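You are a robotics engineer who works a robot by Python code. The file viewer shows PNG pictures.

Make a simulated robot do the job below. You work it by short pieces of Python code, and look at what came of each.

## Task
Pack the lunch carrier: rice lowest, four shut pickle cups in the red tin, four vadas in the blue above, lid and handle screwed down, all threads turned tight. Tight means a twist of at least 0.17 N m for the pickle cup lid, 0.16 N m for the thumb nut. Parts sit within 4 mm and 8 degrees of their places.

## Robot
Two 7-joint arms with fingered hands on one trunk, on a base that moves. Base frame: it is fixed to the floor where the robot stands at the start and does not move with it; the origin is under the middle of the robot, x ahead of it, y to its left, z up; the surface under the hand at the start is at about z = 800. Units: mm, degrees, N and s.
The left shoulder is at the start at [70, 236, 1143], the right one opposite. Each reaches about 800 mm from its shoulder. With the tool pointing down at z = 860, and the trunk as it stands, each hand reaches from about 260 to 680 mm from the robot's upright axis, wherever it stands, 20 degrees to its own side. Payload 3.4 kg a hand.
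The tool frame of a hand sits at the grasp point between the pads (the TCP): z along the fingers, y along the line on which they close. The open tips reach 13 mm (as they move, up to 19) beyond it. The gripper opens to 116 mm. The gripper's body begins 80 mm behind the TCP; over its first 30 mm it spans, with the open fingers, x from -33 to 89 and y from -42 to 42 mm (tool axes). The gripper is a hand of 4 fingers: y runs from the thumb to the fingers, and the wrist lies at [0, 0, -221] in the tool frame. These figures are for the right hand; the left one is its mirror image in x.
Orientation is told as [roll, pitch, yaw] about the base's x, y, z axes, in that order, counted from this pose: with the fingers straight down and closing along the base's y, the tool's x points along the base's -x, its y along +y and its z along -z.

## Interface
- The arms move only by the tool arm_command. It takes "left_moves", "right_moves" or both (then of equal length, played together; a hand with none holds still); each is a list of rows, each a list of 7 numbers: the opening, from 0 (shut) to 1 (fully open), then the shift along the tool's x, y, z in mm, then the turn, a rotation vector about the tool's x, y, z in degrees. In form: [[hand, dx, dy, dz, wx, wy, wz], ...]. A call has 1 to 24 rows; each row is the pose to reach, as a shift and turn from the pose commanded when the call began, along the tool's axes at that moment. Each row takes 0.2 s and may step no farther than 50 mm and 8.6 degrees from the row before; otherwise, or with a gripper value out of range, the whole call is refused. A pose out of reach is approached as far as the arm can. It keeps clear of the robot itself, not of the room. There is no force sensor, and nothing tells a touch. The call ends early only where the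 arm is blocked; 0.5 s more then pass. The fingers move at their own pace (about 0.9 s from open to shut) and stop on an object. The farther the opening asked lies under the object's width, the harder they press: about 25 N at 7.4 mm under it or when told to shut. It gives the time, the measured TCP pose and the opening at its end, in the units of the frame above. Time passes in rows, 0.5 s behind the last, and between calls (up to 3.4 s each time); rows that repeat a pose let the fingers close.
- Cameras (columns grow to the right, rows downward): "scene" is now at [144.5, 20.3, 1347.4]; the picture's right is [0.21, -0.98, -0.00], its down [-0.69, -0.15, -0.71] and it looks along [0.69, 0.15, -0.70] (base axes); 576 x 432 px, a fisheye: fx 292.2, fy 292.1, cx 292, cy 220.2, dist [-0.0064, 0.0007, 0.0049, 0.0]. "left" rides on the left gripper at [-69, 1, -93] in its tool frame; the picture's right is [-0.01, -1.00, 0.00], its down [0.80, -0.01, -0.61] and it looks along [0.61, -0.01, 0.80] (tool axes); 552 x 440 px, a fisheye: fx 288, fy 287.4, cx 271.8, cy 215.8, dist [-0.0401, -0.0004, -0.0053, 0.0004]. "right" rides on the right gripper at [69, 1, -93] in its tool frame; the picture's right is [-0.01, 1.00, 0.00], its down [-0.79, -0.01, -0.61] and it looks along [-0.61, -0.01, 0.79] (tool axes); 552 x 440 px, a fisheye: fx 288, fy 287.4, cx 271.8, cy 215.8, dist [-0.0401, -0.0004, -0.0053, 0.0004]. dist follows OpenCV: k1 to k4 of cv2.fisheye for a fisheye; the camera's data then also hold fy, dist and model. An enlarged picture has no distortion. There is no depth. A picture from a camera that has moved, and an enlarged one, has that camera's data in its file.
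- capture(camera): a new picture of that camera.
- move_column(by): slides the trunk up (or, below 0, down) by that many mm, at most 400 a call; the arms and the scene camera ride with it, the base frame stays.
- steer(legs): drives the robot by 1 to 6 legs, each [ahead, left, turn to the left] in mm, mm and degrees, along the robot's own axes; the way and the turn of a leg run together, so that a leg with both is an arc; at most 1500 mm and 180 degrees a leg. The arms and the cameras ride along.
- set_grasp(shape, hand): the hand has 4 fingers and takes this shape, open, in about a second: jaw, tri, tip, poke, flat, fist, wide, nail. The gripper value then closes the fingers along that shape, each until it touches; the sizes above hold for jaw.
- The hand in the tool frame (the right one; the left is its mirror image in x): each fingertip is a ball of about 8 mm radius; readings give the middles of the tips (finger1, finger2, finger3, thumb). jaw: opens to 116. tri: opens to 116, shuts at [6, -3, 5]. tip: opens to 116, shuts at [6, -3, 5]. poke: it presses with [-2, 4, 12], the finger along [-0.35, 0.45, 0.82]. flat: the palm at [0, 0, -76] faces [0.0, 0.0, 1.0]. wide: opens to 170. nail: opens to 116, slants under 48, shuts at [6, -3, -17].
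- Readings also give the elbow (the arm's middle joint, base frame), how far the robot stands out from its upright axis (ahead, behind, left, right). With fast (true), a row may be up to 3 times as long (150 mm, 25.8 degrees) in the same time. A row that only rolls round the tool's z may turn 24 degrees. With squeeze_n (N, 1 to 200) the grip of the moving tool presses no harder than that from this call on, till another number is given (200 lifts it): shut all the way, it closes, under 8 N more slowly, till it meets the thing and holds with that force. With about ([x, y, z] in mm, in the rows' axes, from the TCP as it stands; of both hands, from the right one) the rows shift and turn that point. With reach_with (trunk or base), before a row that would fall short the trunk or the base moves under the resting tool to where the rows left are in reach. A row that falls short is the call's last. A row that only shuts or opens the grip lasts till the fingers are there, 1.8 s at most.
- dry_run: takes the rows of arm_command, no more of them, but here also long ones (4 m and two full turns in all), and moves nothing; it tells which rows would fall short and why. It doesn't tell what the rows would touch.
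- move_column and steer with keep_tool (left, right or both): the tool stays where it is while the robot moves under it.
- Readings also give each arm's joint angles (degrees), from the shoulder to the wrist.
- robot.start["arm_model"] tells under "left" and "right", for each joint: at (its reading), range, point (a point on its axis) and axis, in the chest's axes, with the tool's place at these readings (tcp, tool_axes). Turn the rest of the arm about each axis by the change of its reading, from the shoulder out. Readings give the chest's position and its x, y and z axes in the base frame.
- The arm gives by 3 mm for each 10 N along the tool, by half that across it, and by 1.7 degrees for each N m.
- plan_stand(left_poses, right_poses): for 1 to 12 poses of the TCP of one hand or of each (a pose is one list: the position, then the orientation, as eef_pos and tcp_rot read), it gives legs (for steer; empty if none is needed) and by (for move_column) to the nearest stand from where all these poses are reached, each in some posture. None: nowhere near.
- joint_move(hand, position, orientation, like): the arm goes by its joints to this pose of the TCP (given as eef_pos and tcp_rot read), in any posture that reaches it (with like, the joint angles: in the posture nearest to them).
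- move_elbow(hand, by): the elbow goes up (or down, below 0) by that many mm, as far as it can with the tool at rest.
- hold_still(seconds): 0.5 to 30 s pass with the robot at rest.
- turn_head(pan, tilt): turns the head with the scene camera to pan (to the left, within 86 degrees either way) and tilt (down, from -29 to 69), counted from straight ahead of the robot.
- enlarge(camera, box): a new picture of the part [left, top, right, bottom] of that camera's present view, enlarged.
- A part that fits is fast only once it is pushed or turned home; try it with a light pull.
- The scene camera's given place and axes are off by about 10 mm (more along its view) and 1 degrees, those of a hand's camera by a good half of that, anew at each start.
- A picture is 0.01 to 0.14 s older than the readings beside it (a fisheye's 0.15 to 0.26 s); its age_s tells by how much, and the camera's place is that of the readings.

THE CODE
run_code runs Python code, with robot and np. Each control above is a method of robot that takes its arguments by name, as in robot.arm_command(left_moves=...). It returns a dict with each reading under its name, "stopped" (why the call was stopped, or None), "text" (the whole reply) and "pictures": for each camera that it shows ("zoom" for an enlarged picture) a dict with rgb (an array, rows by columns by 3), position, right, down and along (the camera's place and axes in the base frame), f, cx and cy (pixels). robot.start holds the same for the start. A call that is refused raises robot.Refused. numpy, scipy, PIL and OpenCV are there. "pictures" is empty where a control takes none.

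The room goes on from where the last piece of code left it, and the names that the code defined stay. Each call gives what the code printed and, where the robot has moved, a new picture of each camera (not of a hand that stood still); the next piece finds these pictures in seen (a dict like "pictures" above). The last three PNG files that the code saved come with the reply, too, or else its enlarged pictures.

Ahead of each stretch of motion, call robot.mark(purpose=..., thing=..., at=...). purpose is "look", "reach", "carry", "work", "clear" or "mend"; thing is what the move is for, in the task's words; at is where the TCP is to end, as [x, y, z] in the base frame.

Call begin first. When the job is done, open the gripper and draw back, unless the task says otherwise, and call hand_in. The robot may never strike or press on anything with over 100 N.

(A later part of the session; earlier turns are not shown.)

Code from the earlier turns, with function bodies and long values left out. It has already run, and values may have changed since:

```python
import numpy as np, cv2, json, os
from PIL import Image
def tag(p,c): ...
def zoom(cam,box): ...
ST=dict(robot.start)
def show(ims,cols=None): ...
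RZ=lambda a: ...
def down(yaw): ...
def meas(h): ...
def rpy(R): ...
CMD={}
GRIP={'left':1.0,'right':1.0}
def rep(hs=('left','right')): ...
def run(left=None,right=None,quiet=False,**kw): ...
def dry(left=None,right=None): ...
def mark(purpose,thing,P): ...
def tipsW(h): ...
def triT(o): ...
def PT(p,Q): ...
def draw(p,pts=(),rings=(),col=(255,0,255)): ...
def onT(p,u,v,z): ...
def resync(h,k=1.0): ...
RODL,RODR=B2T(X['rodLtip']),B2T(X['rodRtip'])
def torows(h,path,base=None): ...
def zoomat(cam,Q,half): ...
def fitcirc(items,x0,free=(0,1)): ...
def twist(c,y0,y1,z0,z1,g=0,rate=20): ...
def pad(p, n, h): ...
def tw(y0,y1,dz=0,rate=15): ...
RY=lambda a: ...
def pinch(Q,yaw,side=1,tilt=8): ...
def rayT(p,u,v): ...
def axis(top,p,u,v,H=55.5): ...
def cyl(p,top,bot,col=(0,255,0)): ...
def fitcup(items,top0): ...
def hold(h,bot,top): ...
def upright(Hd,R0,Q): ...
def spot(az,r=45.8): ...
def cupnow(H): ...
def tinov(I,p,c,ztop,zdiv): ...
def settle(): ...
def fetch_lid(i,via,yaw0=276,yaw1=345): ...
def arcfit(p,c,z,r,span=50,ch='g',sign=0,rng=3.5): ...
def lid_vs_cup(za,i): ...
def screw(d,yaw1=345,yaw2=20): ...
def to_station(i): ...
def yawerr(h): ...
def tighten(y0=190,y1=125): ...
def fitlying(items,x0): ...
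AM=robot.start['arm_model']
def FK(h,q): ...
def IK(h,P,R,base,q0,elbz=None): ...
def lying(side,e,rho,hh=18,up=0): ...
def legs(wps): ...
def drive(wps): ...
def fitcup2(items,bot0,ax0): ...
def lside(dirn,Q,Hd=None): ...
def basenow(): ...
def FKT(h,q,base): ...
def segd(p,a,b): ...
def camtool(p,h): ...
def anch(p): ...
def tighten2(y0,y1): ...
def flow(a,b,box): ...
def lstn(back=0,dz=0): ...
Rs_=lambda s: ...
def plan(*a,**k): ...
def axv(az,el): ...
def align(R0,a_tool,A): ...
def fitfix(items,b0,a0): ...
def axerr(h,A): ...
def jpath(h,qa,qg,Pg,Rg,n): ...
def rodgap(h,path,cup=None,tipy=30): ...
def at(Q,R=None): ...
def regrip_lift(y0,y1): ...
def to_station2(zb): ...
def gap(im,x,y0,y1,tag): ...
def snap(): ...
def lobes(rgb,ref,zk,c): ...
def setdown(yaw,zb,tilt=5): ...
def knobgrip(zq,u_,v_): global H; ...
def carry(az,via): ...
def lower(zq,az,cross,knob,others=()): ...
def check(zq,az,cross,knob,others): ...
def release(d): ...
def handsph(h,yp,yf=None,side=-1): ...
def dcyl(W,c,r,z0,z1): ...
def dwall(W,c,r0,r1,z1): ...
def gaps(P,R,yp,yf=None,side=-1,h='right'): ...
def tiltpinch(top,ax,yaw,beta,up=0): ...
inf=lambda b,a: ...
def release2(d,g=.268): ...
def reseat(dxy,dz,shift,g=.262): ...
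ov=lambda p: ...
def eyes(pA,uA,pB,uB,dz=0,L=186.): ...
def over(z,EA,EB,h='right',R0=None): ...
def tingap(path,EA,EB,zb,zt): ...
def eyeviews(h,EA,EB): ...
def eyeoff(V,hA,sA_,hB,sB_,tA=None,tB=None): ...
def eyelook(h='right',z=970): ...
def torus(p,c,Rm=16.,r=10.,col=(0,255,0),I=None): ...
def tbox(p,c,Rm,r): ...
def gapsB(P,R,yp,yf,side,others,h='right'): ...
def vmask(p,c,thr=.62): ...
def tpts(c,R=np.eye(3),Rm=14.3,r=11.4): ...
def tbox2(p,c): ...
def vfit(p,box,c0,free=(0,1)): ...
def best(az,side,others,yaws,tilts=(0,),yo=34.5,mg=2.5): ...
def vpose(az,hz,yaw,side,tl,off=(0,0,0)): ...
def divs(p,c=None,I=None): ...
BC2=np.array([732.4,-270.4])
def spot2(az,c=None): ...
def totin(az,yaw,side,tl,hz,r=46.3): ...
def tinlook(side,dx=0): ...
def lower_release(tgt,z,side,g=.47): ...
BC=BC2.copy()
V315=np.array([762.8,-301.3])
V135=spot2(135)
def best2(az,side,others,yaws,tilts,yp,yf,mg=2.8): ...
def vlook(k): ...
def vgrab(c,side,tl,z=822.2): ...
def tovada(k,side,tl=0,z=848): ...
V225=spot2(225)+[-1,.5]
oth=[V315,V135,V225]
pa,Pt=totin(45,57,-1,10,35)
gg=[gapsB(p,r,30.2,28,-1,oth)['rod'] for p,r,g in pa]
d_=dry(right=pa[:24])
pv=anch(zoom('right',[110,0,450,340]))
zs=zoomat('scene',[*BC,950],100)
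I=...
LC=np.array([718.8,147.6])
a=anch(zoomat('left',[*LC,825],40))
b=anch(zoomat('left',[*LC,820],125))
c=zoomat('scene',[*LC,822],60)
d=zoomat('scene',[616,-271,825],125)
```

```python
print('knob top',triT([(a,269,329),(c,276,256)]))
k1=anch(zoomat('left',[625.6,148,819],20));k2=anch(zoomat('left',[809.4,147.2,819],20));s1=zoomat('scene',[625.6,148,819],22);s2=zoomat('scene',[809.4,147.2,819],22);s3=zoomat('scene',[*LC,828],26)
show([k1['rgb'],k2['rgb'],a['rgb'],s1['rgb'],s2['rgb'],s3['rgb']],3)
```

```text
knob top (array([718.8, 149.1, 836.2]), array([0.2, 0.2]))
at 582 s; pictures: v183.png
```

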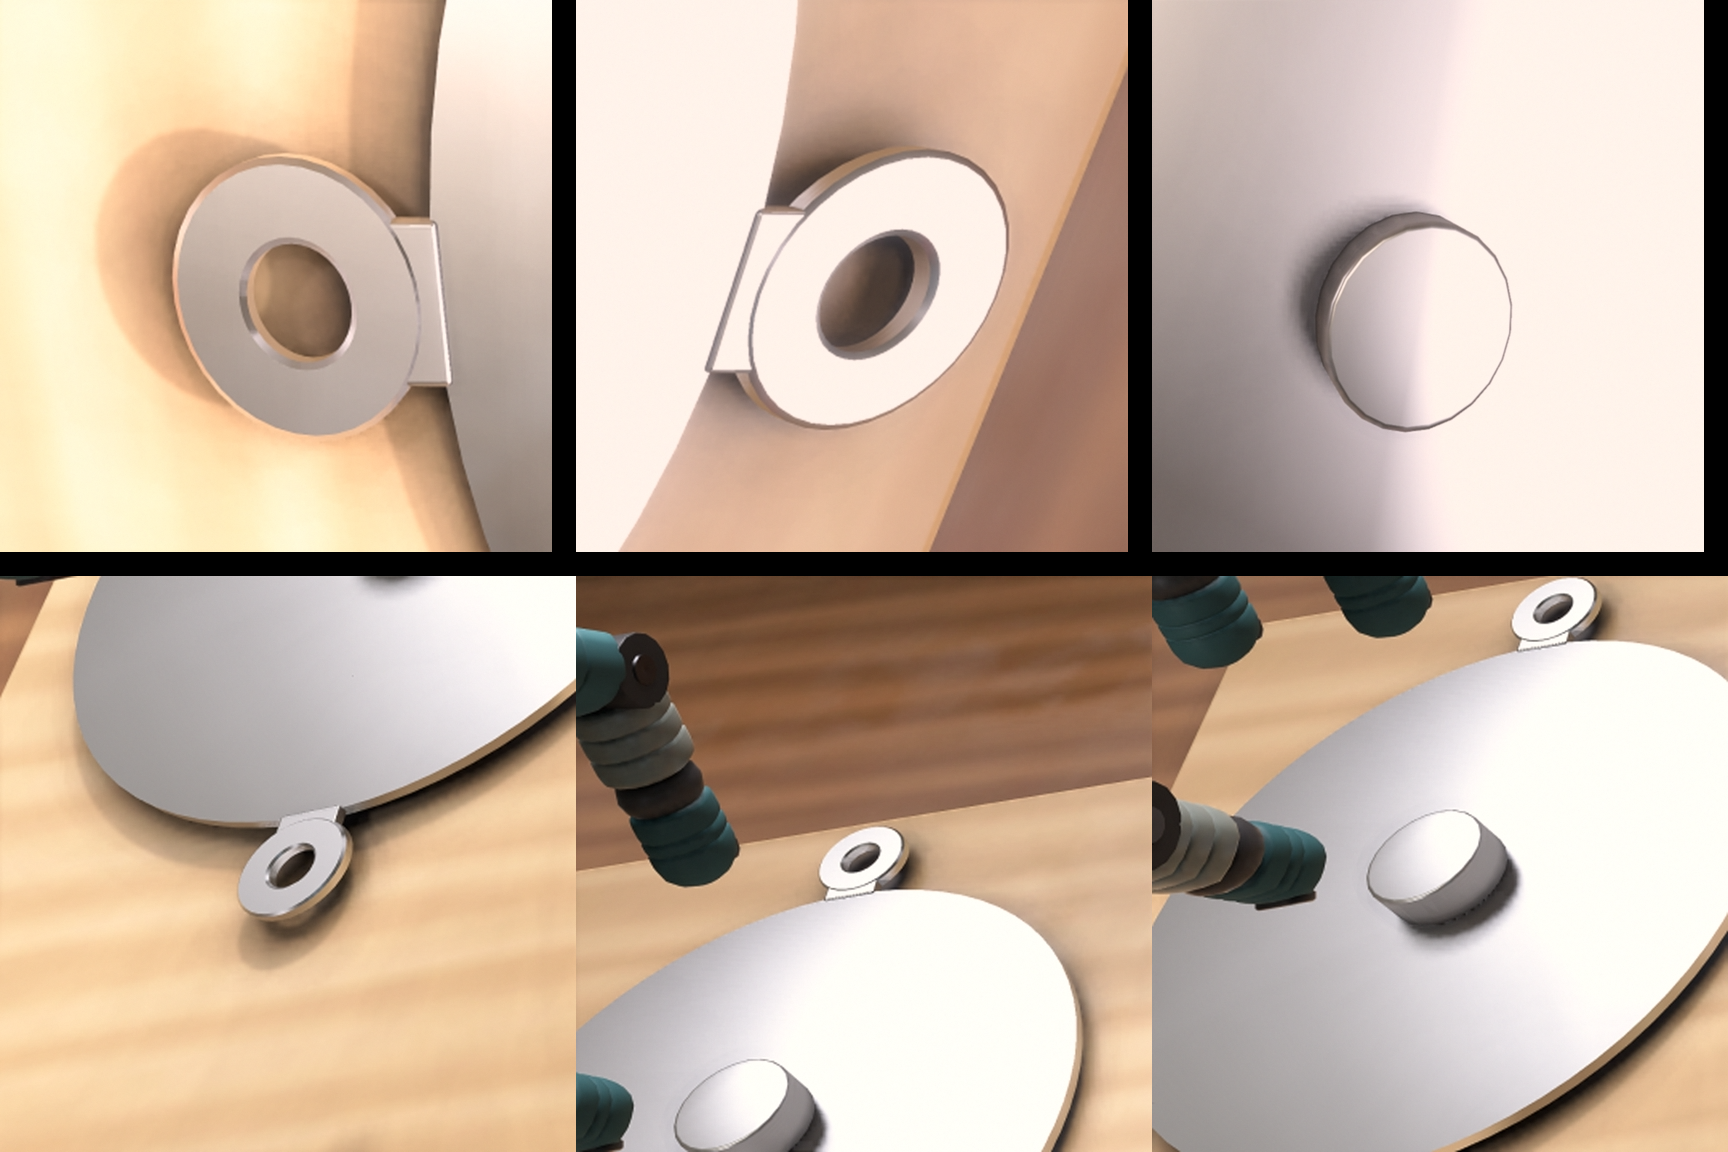

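```python
E1,e=triT([(k1,297,303),(s1,292,290)]);E2,e2=triT([(k2,301,294),(s2,284,282)]);K,e3=triT([(a,269,329),(s3,273,280)]);print(E1,e,E2,e2,np.linalg.norm(E1-E2),K,e3)
print('hand only',eyes(k1,(297,303),k2,(301,294)) if False else '')
from scipy.optimize import brentq
f=lambda z:np.linalg.norm(onT(k1,297,303,z)-onT(k2,301,294,z))-186
for z in(816,818,820,822,824): print(z,f(z),onT(k1,297,303,z),onT(k2,301,294,z))
I1=draw(s3,rings=[(K,13),(K-[0,0,6],13),(K-[0,0,12],13),([*K[:2],818],79.5)]);I2=draw(a,rings=[(K,13),(K-[0,0,12],13)]);I3=draw(b,rings=[([*K[:2],818],79.5)])
show([I1,I2,I3])
```

```text
[625.7 148.4 819.6] [0. 0.] [811.1 149.4 819.5] [0.2 0.2] 185.40272382033655 [718.8 149.1 835.5] [0.1 0.1]
hand only 
816 2.003218057564112 [624.9 147.9 816. ] [812.9 149.  816. ]
818 0.40324567989699744 [625.3 148.2 818. ] [811.7 149.3 818. ]
820 -1.2967244470201251 [625.8 148.4 820. ] [810.5 149.5 820. ]
822 -2.8966958244608634 [626.3 148.7 822. ] [809.4 149.8 822. ]
824 -4.496666697275231 [626.7 149.  824. ] [808.2 150.1 824. ]
at 582 s; pictures: v184.png
```

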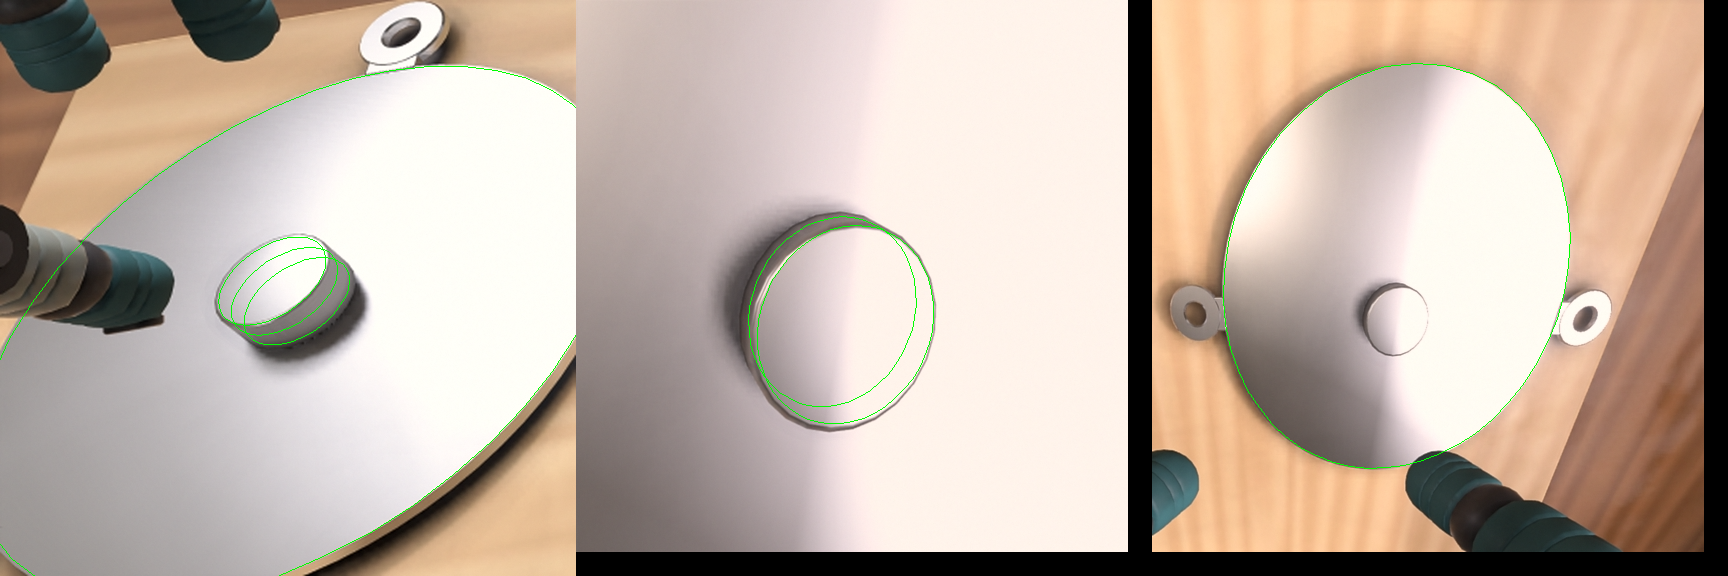

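```python
resync('right');resync('left')
P,R=CMD['right'];g=GRIP['right']
pr=plan('right',[(P+[0,0,20],R,g,70),([P[0],P[1],1020],R,g,180),([P[0]-8,P[1]-25,1048],down(60)@RY(7),g,220),([670,-520,1040],down(80),.3,240)])
print([gapsB(p,r,38,38,-1,[])['rod'] for p,r,g in pr])
Ph,Rh=pinch([718.8,149.1,856],90.3,-1,0)
pl=plan('left',[(Ph+[0,0,35],Rh,.38,110),(Ph,Rh,.38,70)])
print(len(pr),len(pl));pl=pad(pl,max(0,len(pr)-len(pl)),'left')
d_=dry(left=pl,right=pr)
bs=basenow();ql=np.array(ST['left_joint angles'])
print(AM['left']['range'])
for z in(1040,975): print(IK('left',*pinch([731.9,-271,z],180,-1,0),bs,np.array([90,10,-100,50,100,-90,-30.])))
```

```text
[9.6, 12.2, 22.6, 49.1, 42.3, 35.0, 34.8, 59.7, 96.5, 126.1, 136.8]
11 8
11 rows; every row is in reach
left fingertips at the last pose, as now bent (base frame): [[591.0, 375.0, 857.0], [604.0, 340.0, 856.0], [668.0, 364.0, 857.0], [655.0, 399.0, 857.0]]
right fingertips at the last pose, as now bent (base frame): [[775.0, -282.0, 1033.0], [770.0, -244.0, 1034.0], [841.0, -232.0, 1034.0], [850.0, -269.0, 1034.0]]
[[-66.0, 170.0], [-23.0, 147.0], [-147.0, 147.0], [2.0, 144.0], [-164.0, 164.0], [-115.0, 115.0], [-172.0, 172.0]]
(array([101.,  -7., -94.,  42., 101., -94., -41.]), np.float64(0.0), array([ 530.,  -62., 1238.]), array([ 751., -271., 1266.]))
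(array([ 94.,  -5., -96.,  45.,  97., -88., -40.]), np.float64(0.0), array([ 536.,  -55., 1206.]), array([ 751., -271., 1201.]))
at 582 s; pictures: scene
```

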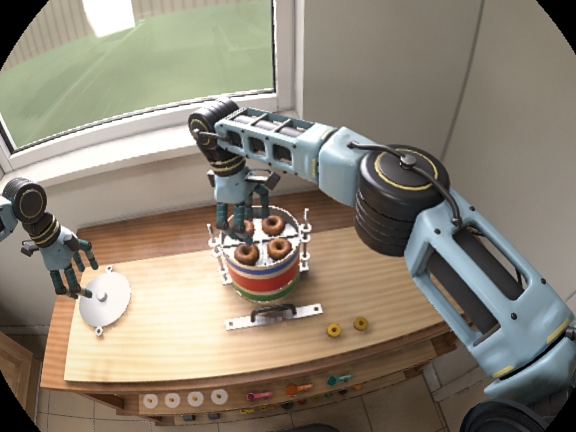

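```python
mark('clear','vada',pr[2][0]);run(right=pr[:3],quiet=True,squeeze_n=200)
mark('reach','lid',Ph);run(left=pl[3:],right=pr[3:],squeeze_n=200)
a=anch(zoomat('left',[*LC,830],35));zs=zoomat('scene',[*BC,945],100)
show([draw(a,pts=[K],rings=[(K,13.5)]),zs['rgb']]);print(tipsW('left').tolist())
```

```text
left at [718.1 128.6 861.2] [ 0.2  0.2 90.7] err [-0.8 -1.5  0.5] [-0.2  0.2  0.4] w 43.8 j [98, 55, -122, 80, 100, -66, -157]
right at [ 671.4 -520.1 1037.6] [ 0.5  0.  79.9] err [ 1.4 -0.1 -2.4] [ 0.09  0.49 -0.1 ] w 34.7 j [97, 60, -86, 101, -84, 99, 51]
[[688.1, 147.0, 857.1], [688.3, 108.7, 855.8], [748.3, 110.0, 856.2], [747.9, 147.9, 856.6]]
at 586 s; pictures: scene, right, left, v185.png
```

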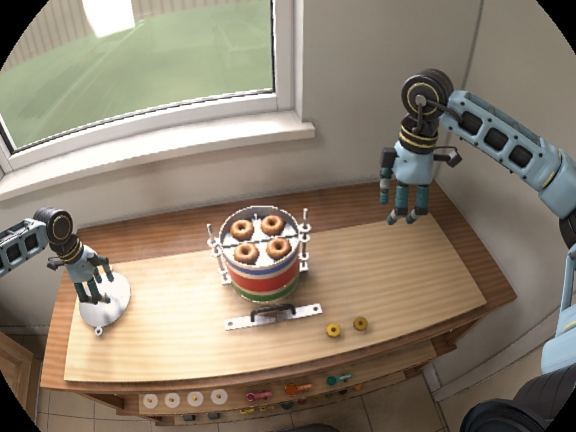

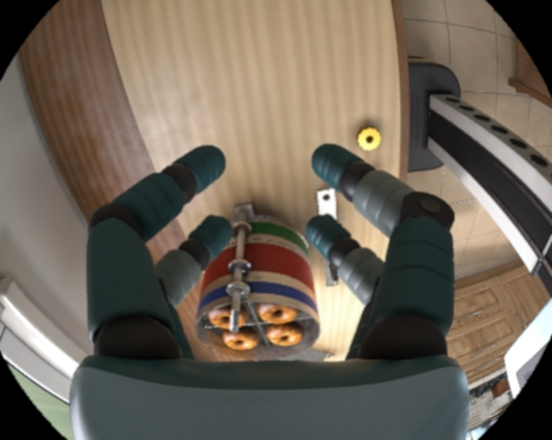

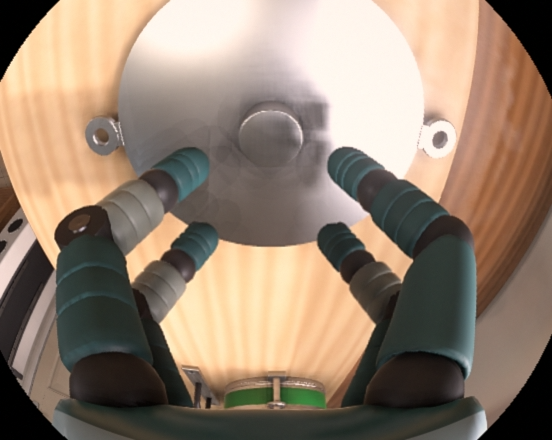

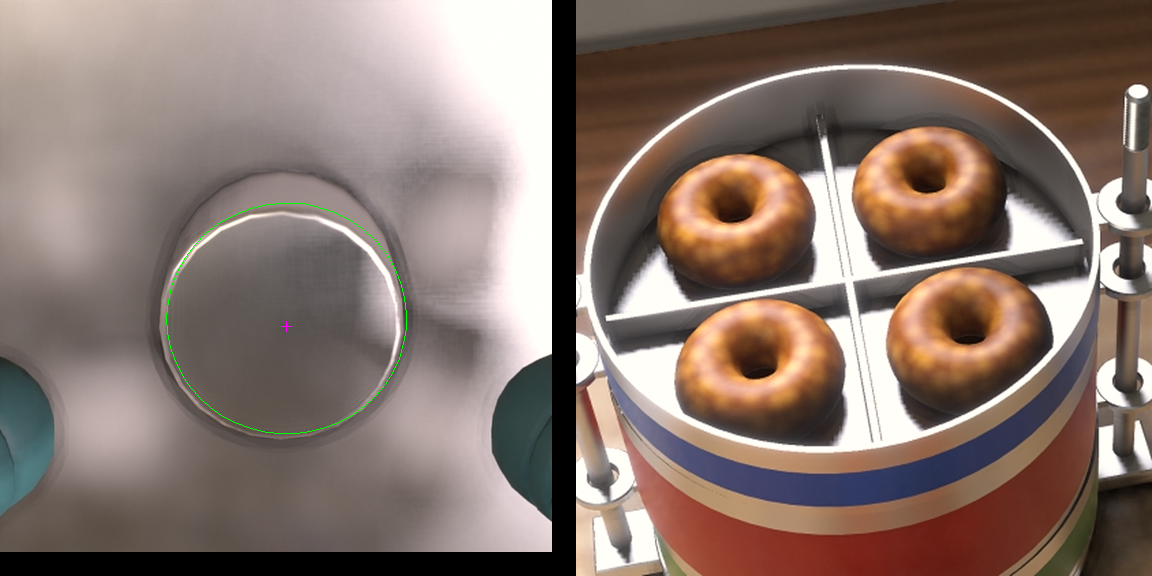

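```python
Kc,e=fitcirc([(a,[(161,322),(403,322),(283,438),(283,209)],0,13.5)],K);print(Kc,e)
for z in(826,824,822,820): print(z,PT(a,[Kc[0],Kc[1]+13.5,z]))
resync('left')
Pg,Rg=pinch([*Kc[:2],834.0],90.3,-1,0)
mark('reach','lid',Pg)
run(left=plan('left',[(Pg+[0,0,7],Rg,.33,50),(Pg,Rg,.33,20)],smooth=.3))
print(tipsW('left').tolist(),ST['left_fingertips'])
a=anch(zoom('left',[170,60,370,260]));zs=zoomat('scene',[*LC,830],45);show([draw(a,pts=[Kc],rings=[(Kc,13.5)]),zs['rgb']])
```

```text
[718.26 148.53 835.5 ] 0.15
826 [[283.80885999 182.73888698]]
824 [[283.77833915 177.70955008]]
822 [[283.74861974 172.81227587]]
820 [[283.71967061 168.04193011]]
left at [719.5 130.7 838.6] [ 0.2  0.2 90.7] err [ 1.1  1.2 -0.1] [-0.2  0.2  0.4] w 38.2 j [95, 53, -122, 78, 100, -64, -158]
[[691.2, 149.2, 833.4], [693.2, 111.6, 834.7], [746.5, 111.8, 833.3], [746.2, 150.7, 833.0]] [[-18.9, 28.0, 5.2], [18.8, 26.5, 4.1], [19.2, -26.8, 5.3], [-19.7, -27.0, 5.4]]
at 587 s; pictures: scene, left, v186.png
```

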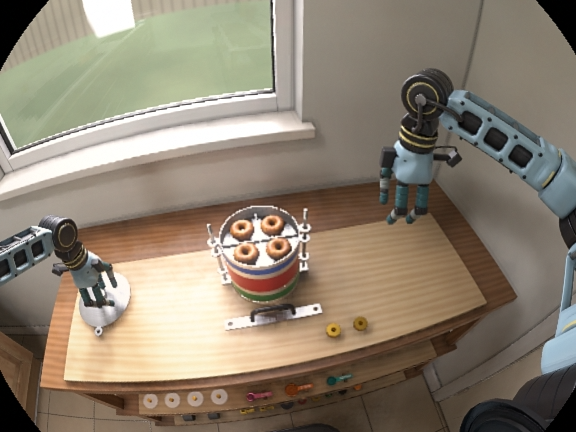

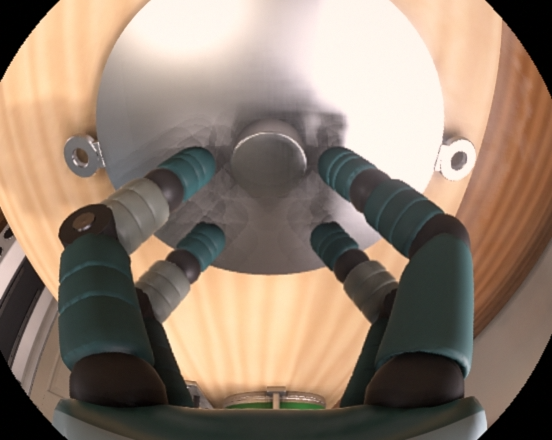

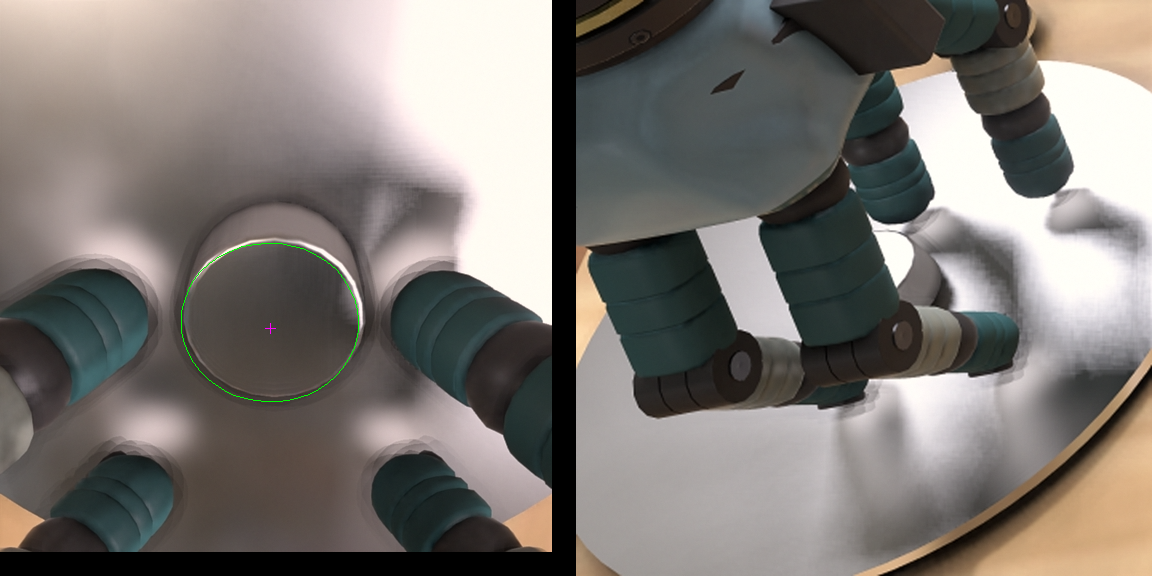

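```python
P,R=CMD['left'];Pg=P+[-.7,-.7,-3.8]
run(left=plan('left',[(Pg,R,.33,12)],smooth=.2))
print(tipsW('left').tolist())
run(left=[(Pg,R,0.)])
print(tipsW('left').tolist(),ST['left_fingertips'])
a=anch(zoom('left',[170,60,370,260]));zs=zoomat('scene',[*LC,830],45);show([draw(a,pts=[Kc],rings=[(Kc,13.5)]),zs['rgb']])
```

```text
left at [719.7 129.1 836.9] [ 0.1  0.  90.5] err [2.  0.3 2. ] [-0.   0.1  0.2] w 38.5 j [95, 53, -122, 78, 99, -63, -157]
[[693.4, 147.9, 832.7], [693.3, 110.1, 832.8], [746.6, 110.2, 831.6], [746.3, 148.0, 833.6]]
left at [719.4 128.5 838.1] [ 0.  -0.1 90.5] err [ 1.8 -0.3  3.2] [0.1 0.  0.2] w 22.5 j [95, 53, -122, 78, 99, -63, -157]
[[698.0, 147.0, 832.8], [699.9, 109.4, 833.4], [736.3, 109.2, 833.6], [740.8, 147.6, 832.9]] [[-18.7, 21.3, 5.3], [18.9, 19.7, 4.7], [19.4, -16.7, 4.5], [-18.9, -21.5, 5.2]]
at 589 s; pictures: scene, left, v187.png
```

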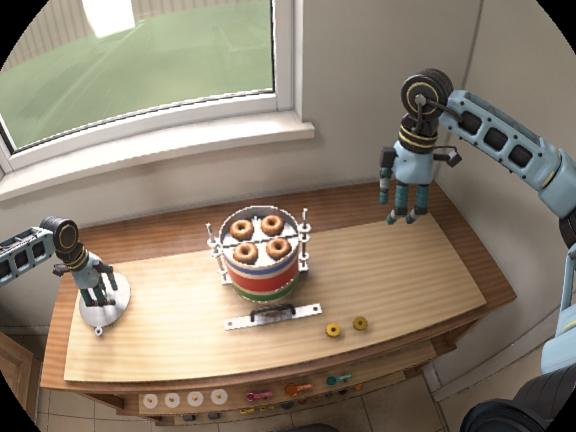

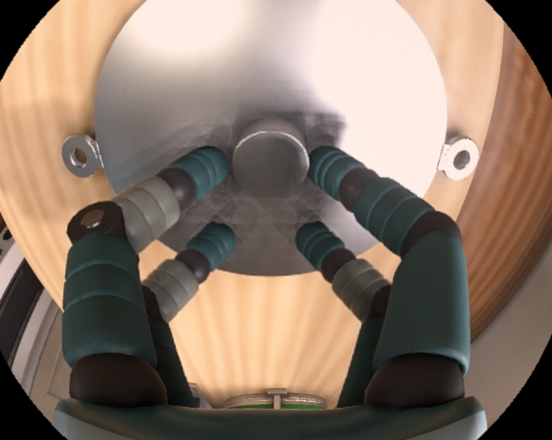

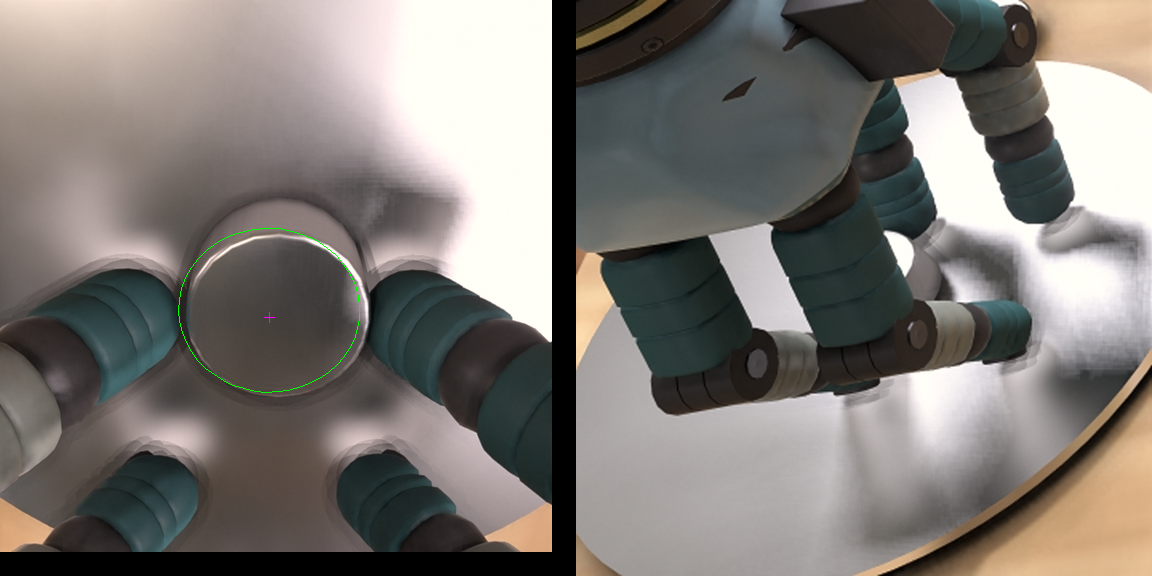

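```python
P,R=CMD['left']
mark('carry','lid',P+[1.5,0,28])
run(left=plan('left',[(P+[1,0,3.5],R,0,9),(P+[1.5,0,28],R,0,35)],smooth=.2))
print(ST['left_fingertips'])
k1=anch(zoom('left',[45,120,115,190]));k2=anch(zoom('left',[425,122,495,192]));a=anch(zoom('left',[170,60,370,260]));zs=zoomat('scene',[*LC,850],100);show([k1['rgb'],k2['rgb'],a['rgb'],zs['rgb']],2)
```

```text
left at [719.9 130.7 861.5] [ 0.1  0.3 90.7] err [ 0.7  1.8 -1.4] [-0.3  0.1  0.4] w 15.9 j [99, 54, -123, 80, 100, -66, -157]
[[-18.7, 17.0, 4.2], [19.6, 6.3, 4.4], [19.8, -3.5, 3.8], [-18.5, -18.7, 4.0]]
at 591 s; pictures: scene, left, v188.png
```

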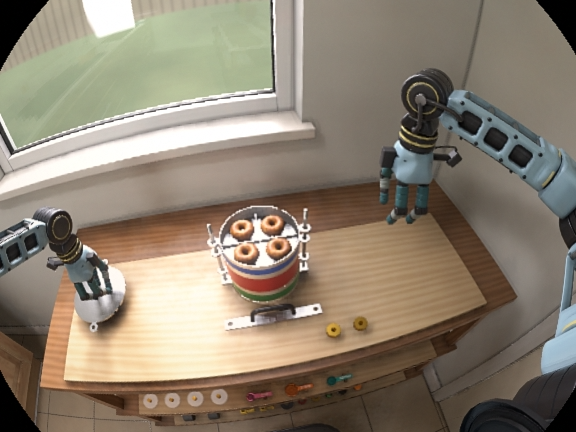

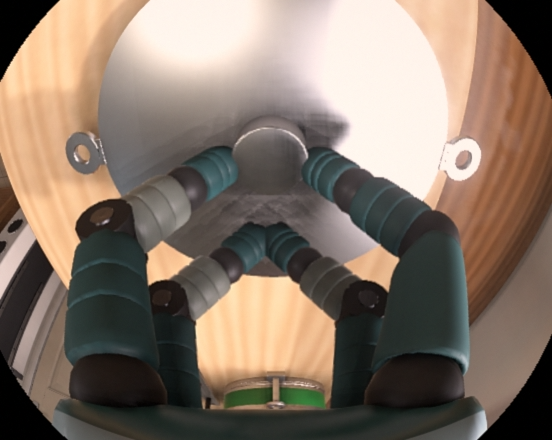

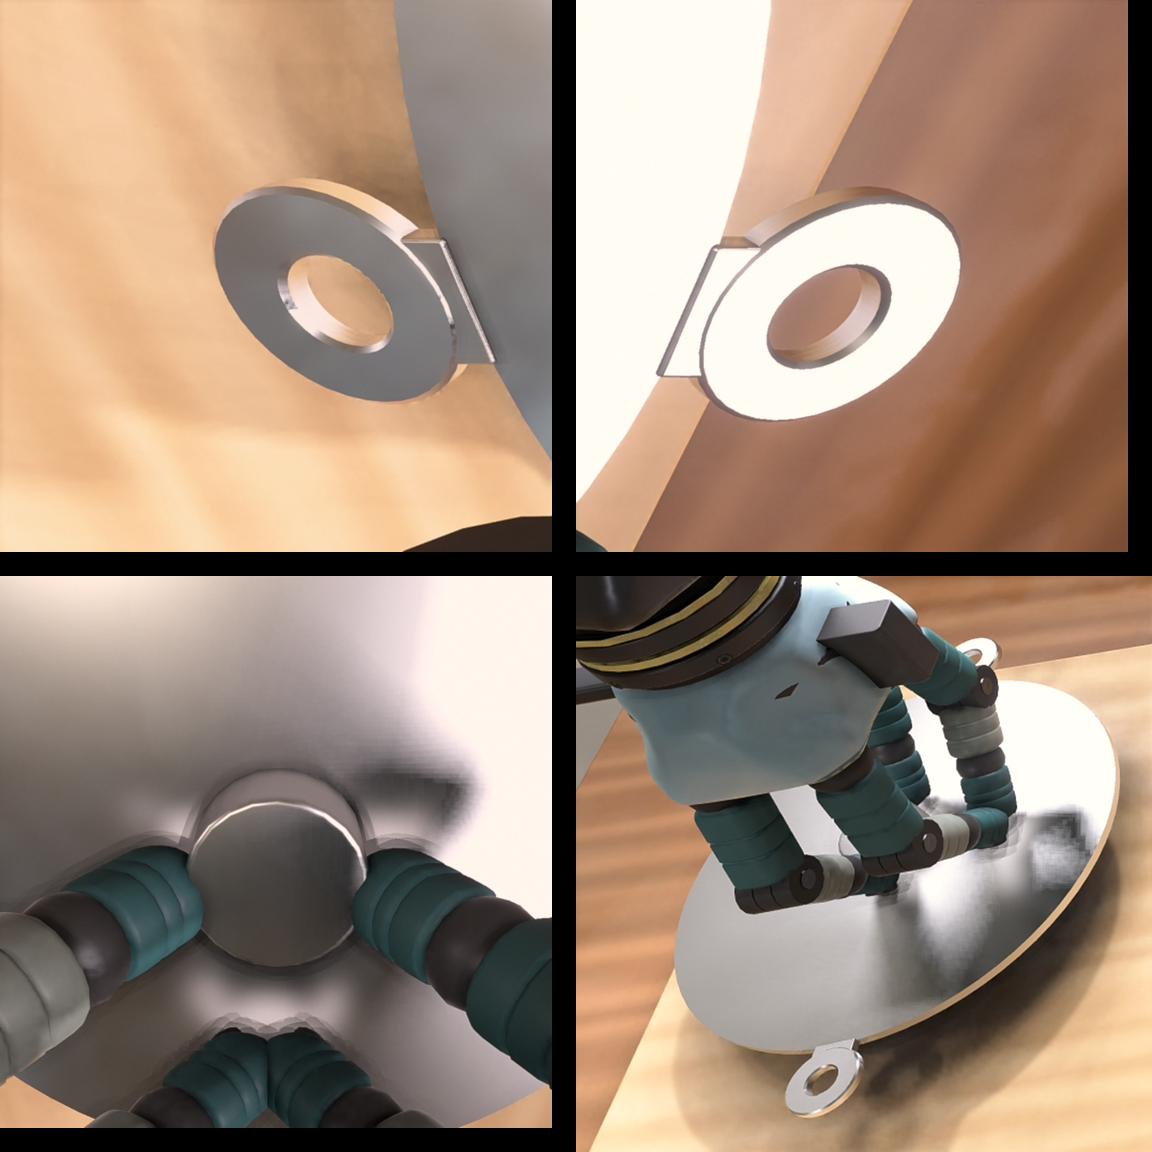

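```python
Pm,Rm=meas('left')
B_,e=triT([(k1,335,302),(zs,248,501)]);print(B_,e)
A0,B0=eyes(k2,(253,316),k1,(335,302));print(A0,B0)
zs2=zoomat('scene',[811,150,843],22)
Kt,e=fitcirc([(a,[(277,226),(277,392),(190,290),(367,290)],0,13.5)],[720,150,858],(0,1,2));print('knob',Kt,e)
show([zs2['rgb']])
```

```text
[627.7 150.  840. ] [0.4 0.4]
[814.64829404 150.97502516 841.47328816] [628.64831594 150.88476476 841.47328816]
knob [719.78 151.45 859.48] 0.07
at 591 s; pictures: v189.png
```

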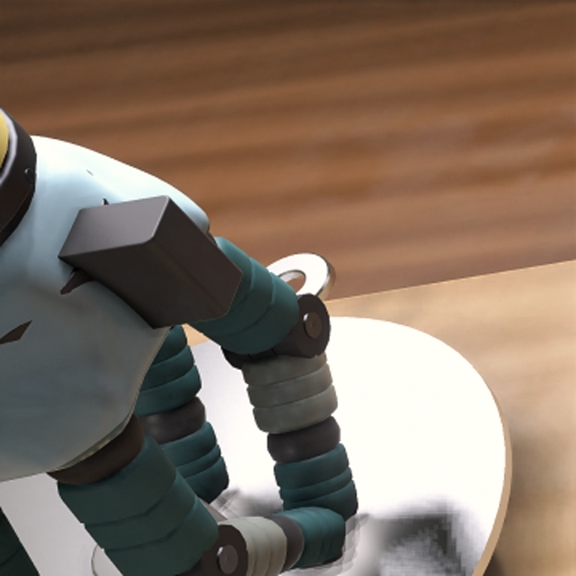

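```python
for dz in(0,2,3,4,5):
    A0,B0=eyes(k2,(253,316),k1,(335,302),dz=dz);m=(A0+B0)/2;print(dz,A0.round(1),B0.round(1),'knob n',(m[0]-17*dz/186).round(1))
A0,B0=eyes(k2,(253,316),k1,(335,302),dz=3)
EA=Rm.T@(A0-Pm);EB=Rm.T@(B0-Pm);print(EA,EB)
resync('left');P,R=CMD['left']
Pt,Rt=over(1003.7+16,EA,EB,'left',down(180));print(Pt,rpy(Rt))
pa=plan('left',[(P+[0,-4,50],R,0,110),([715,60,1000],down(118),0,190,36),([735,-90,1052],down(160),0,190,36),([Pt[0],-235,1056],Rt,0,170,36),([*Pt[:2],1053],Rt,0,100),(Pt,Rt,0,40)])
print(len(pa),tingap(pa,EA,EB,-11,5));d_=dry(left=pa[:24])
```

```text
0 [814.6 151.  841.5] [628.6 150.9 841.5] knob n 721.6
2 [813.8 151.4 842.5] [627.8 150.4 840.5] knob n 720.6
3 [813.3 151.6 843. ] [627.4 150.2 840. ] knob n 720.1
4 [812.9 151.8 843.5] [626.9 150.  839.5] knob n 719.5
5 [812.4 152.1 844. ] [626.5 149.8 839. ] knob n 719.0
[-19.9173784  -93.71663944  18.2820029 ] [-20.80029519  92.25163222  21.6020018 ]
[ 752.28044758 -271.15271152 1039.65185468] [ 1.02276375e+00 -1.28011776e-04 -1.79470390e+02]
22 [99, 99, 99, 99, 99, 99, 99, 99, 99, 98, 71, 44, 20, 18, 19, 19, 20, 20, 18, 15, 11, 10]
22 rows; every row is in reach
left fingertips at the last pose, as now bent (base frame): [[789.0, -17.0, 1038.0], [821.0, 7.0, 1038.0], [817.0, 16.0, 1038.0], [776.0, 16.0, 1038.0]]
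at 591 s; pictures: scene
```

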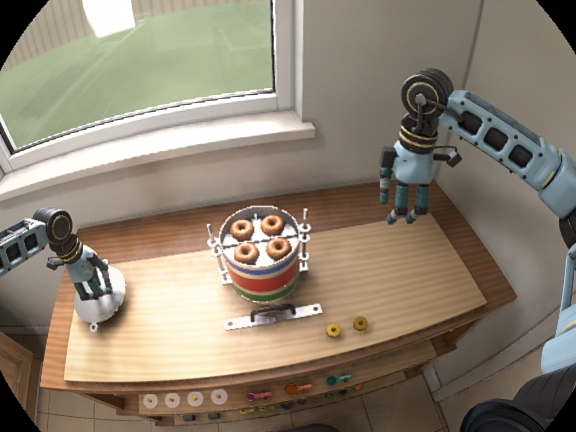

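```python
mark('carry','lid',Pt);run(left=pa);settle();rep(['left']);print(ST['left_fingertips'])
V=eyeviews('left',EA,EB)
```

```text
left at [ 752.8 -270.8 1042.4] [   1.4   -0.4 -179.4] err [0.5 0.4 2.7] [-0.38  0.4   0.07] w 16.1 j [108, -7, -112, 45, 121, -86, -42]
left at [ 752.6 -270.9 1042.4] [   1.4   -0.5 -179.4] err [0.4 0.2 2.7] [-0.38  0.5   0.07] w 16.1 j [108, -7, -112, 44, 121, -86, -42]
[[-18.7, 17.0, 4.2], [19.6, 6.3, 4.4], [19.8, -3.5, 3.8], [-18.5, -18.7, 4.0]]
at 597 s; pictures: scene, left, v190.png
```

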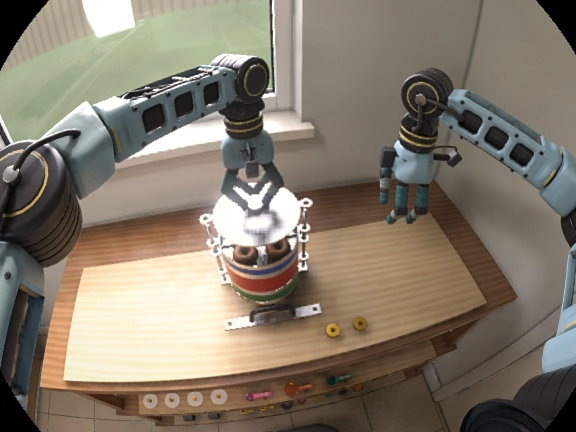

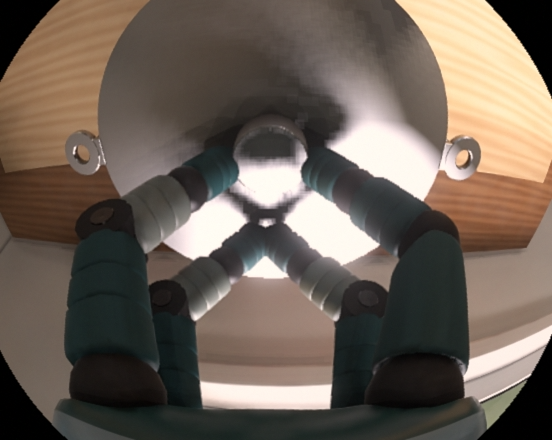

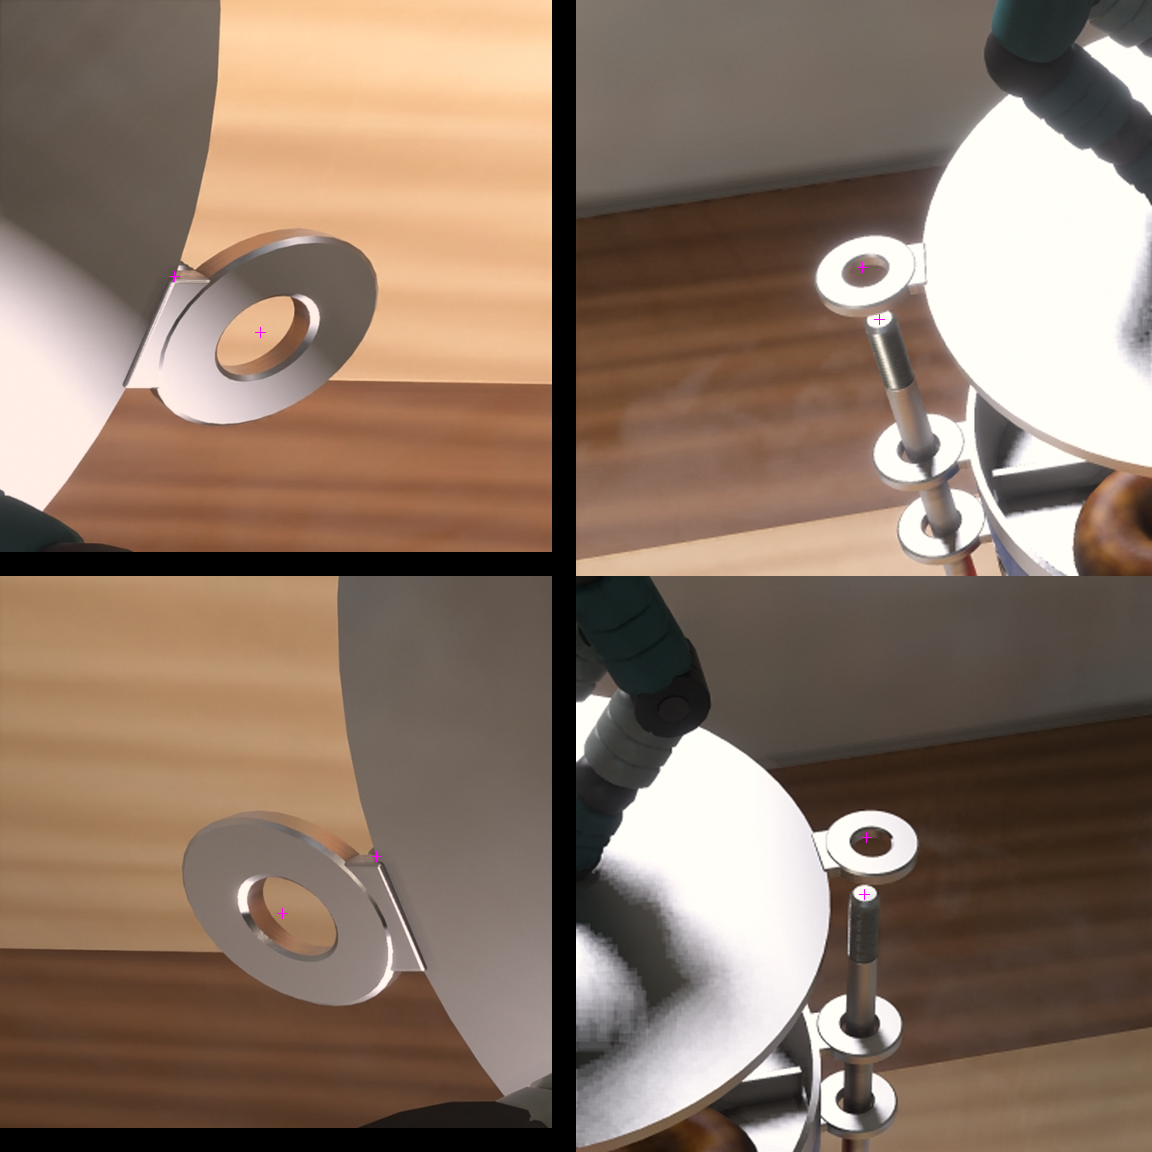

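```python
A,B=eyeoff(V,(268,337),(290,270),(288,340),(296,266),(304,319),(289,318))
pr_=tag(robot.capture(camera='right')['pictures']['right'],'right');u_,v_=PT(pr_,[*RODR[:2],1010])[0];print(u_,v_)
zr=anch(zoom('right',[u_-30,v_-30,u_+30,v_+30]));show([draw(zr,pts=[B,RODR])])
```

```text
tri [ 731.1 -178.3 1022.6] [0.9 0.9] [ 734.1 -365.8 1020.3] [0.2 0.2] dist 187.5
hand only [ 731.2 -178.6 1024.2] [ 733.5 -364.6 1021.9]
scene at that z [ 728.2 -179.3 1024.2] [ 732.1 -365.2 1021.9]
tips [ 731.8 -178.1 1003.6] [ 732.4 -363.9 1003.7]
rods [ 731.5 -178.  1003.6] [ 732.3 -363.9 1003.7]
235.29126580068595 337.6640994253835
at 597 s; pictures: v191.png
```

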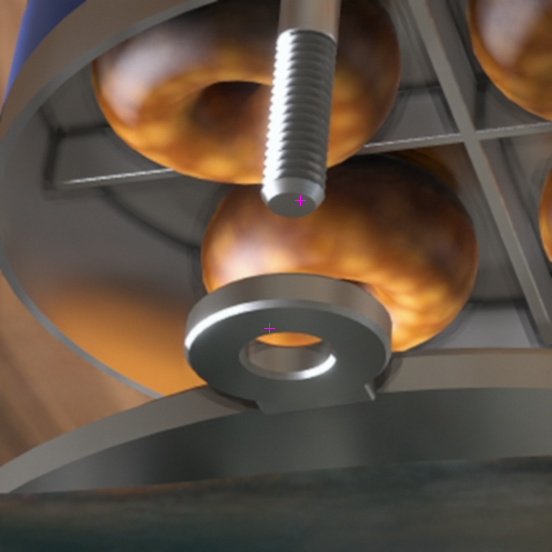

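```python
t_,e=triT([(zr,293,204),(V[3],289,318)]);b_,e2=triT([(zr,288,356),(V[3],296,266)]);print(t_,e,b_,e2,'rel',b_-t_)
print('rod axis',triT([(zr,307,33),(V[3],286,385)]))
for z in(1021,1022,1023,1024): print(z,onT(V[1],290,270,z),onT(V[3],296,266,z),onT(V[0],268,337,z),onT(V[2],288,340,z))
```

```text
[ 732.9 -364.  1003.8] [0.4 0.4] [ 731.5 -364.8 1023. ] [0.4 0.4] rel [-1.4 -0.8 19.2]
rod axis (array([ 733. , -363.7,  979.4]), array([0.8, 0.8]))
1021 [ 731.6 -178.6 1021. ] [ 733.  -365.4 1021. ] [ 732.5 -175.9 1021. ] [ 733.9 -365.4 1021. ]
1022 [ 730.5 -178.8 1022. ] [ 732.  -365.1 1022. ] [ 732.1 -176.7 1022. ] [ 733.5 -364.5 1022. ]
1023 [ 729.5 -179.  1023. ] [ 731.  -364.8 1023. ] [ 731.7 -177.6 1023. ] [ 733.  -363.6 1023. ]
1024 [ 728.4 -179.2 1024. ] [ 729.9 -364.6 1024. ] [ 731.2 -178.5 1024. ] [ 732.6 -362.8 1024. ]
at 597 s; pictures: none, as the robot has not moved
```

```python
Pm,Rm=meas('left');A=np.array([729.5,-179.0,1023.]);B=np.array([731.0,-364.8,1023.])
EA=Rm.T@(A-Pm);EB=Rm.T@(B-Pm)
P,R=CMD['left'];c=(A+B)/2;Q=RZ(-.28);R2=Q@R;P2=P+(Q@(Pm-c)+c-Pm)+[1.85,.9,0]
mark('carry','lid',P2+[0,0,-20.5])
run(left=plan('left',[(P2+[0,0,-9],R2,0,25),(P2+[0,0,-20.5],R2,0,14)],smooth=.3))
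def lidlook(z):
    o=[]
    for ro in(RODL,RODR):
        p=tag(robot.capture(camera='scene')['pictures']['scene'],'scene');u_,v_=PT(p,[*ro[:2],z])[0];o.append(zoom('scene',[u_-16,v_-16,u_+16,v_+16]))
    p=tag(robot.capture(camera='right')['pictures']['right'],'right');u_,v_=PT(p,[*RODR[:2],z])[0]
    o+=[anch(zoom('right',[u_-30,v_-30,u_+30,v_+30])),anch(zoom('left',[428,122,498,192])),anch(zoom('left',[48,118,118,188]))];show([p['rgb'] for p in o],3);return o
o=lidlook(1000)
```

```text
left at [ 754.  -269.5 1021.4] [   1.4   -0.5 -179.4] err [-0.1  0.8  2.2] [-0.38  0.5   0.35] w 16.1 j [106, -7, -112, 45, 120, -84, -42]
at 599 s; pictures: scene, left, v192.png
```

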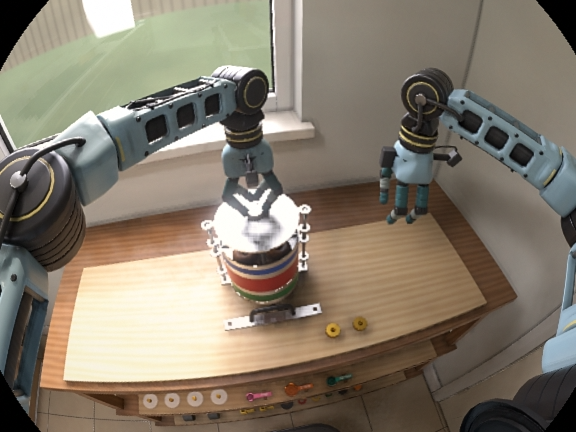

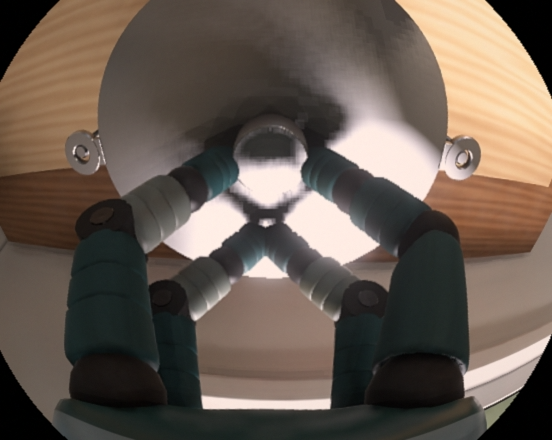

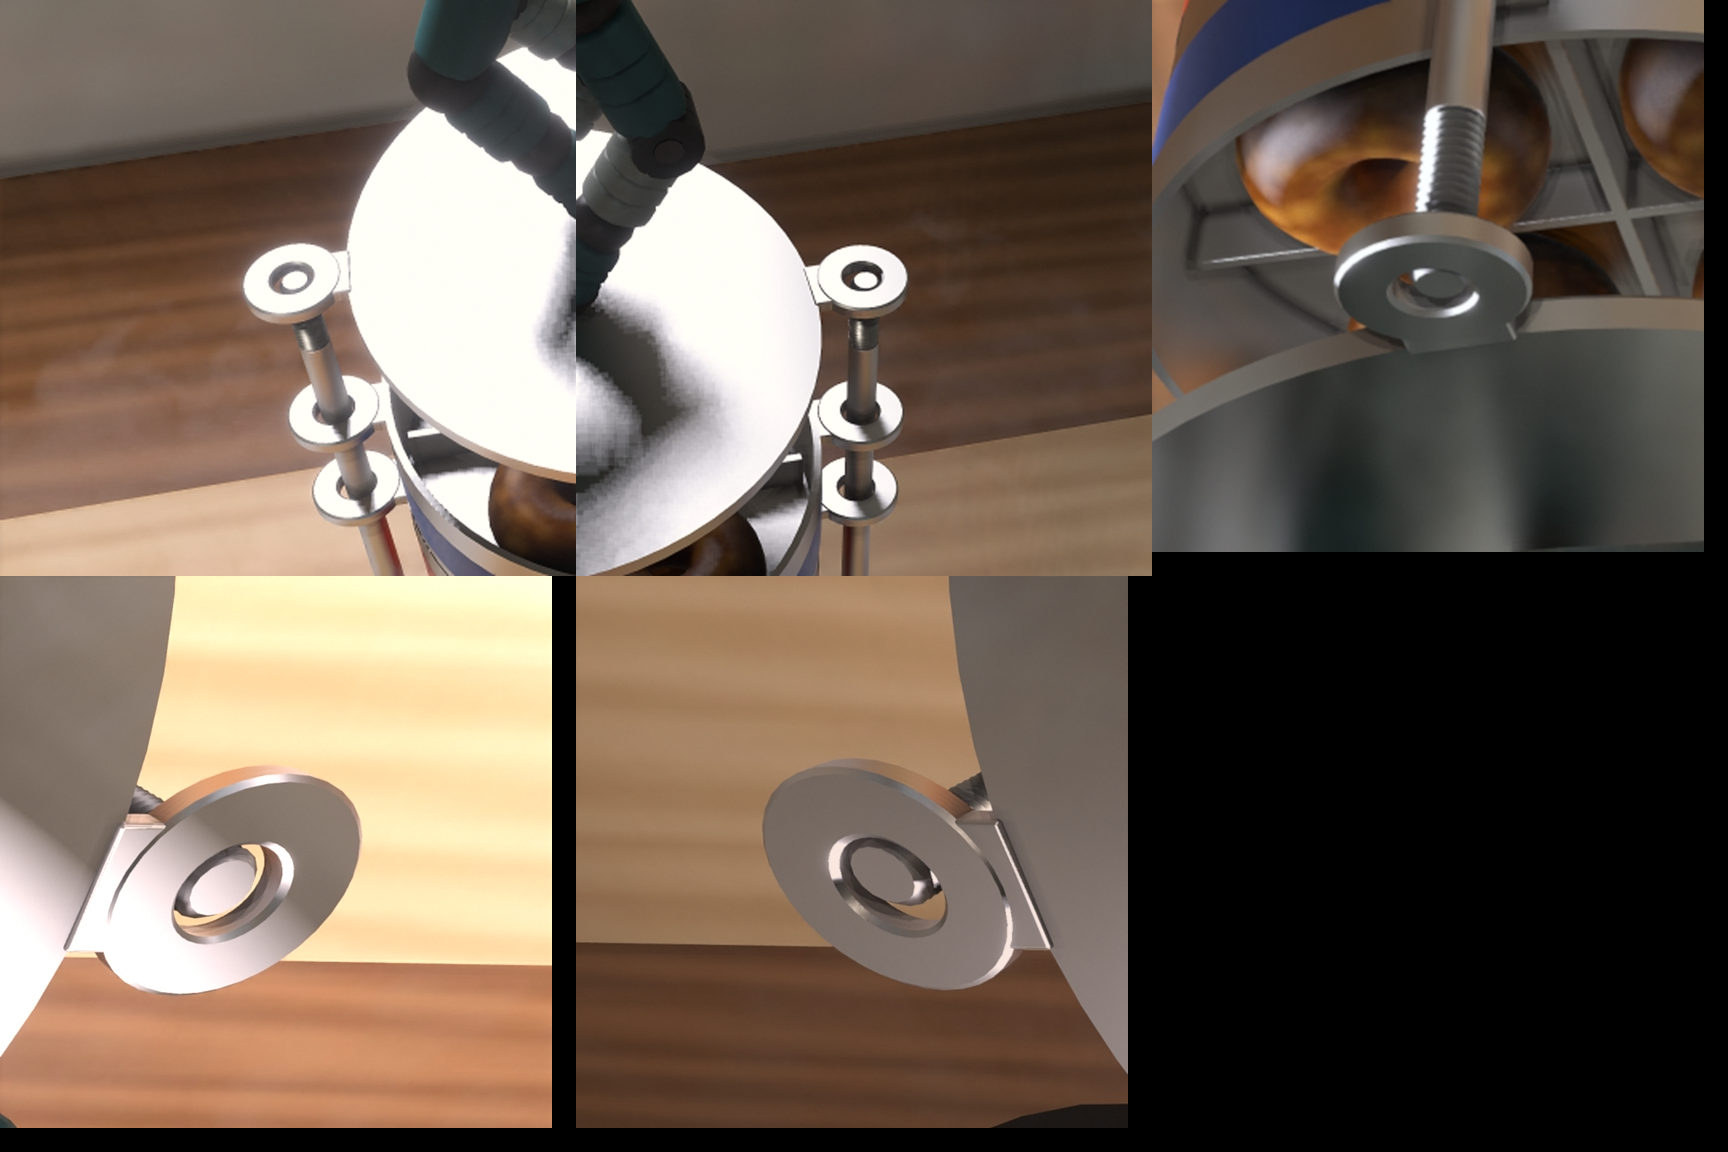

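```python
P,R=CMD['left'];P2=P+[-.5,-.5,-16.5]
mark('carry','lid',P2)
run(left=plan('left',[(P+[-.5,-.5,-5],R,0,15),(P2,R,0,18)],smooth=.3))
o=lidlook(987)
```

```text
left at [ 754.8 -272.1 1007. ] [   1.4   -0.5 -179.4] err [ 1.1 -1.2  4.3] [-0.38  0.5   0.35] w 16.1 j [105, -6, -113, 46, 118, -83, -41]
at 601 s; pictures: scene, left, v193.png
```

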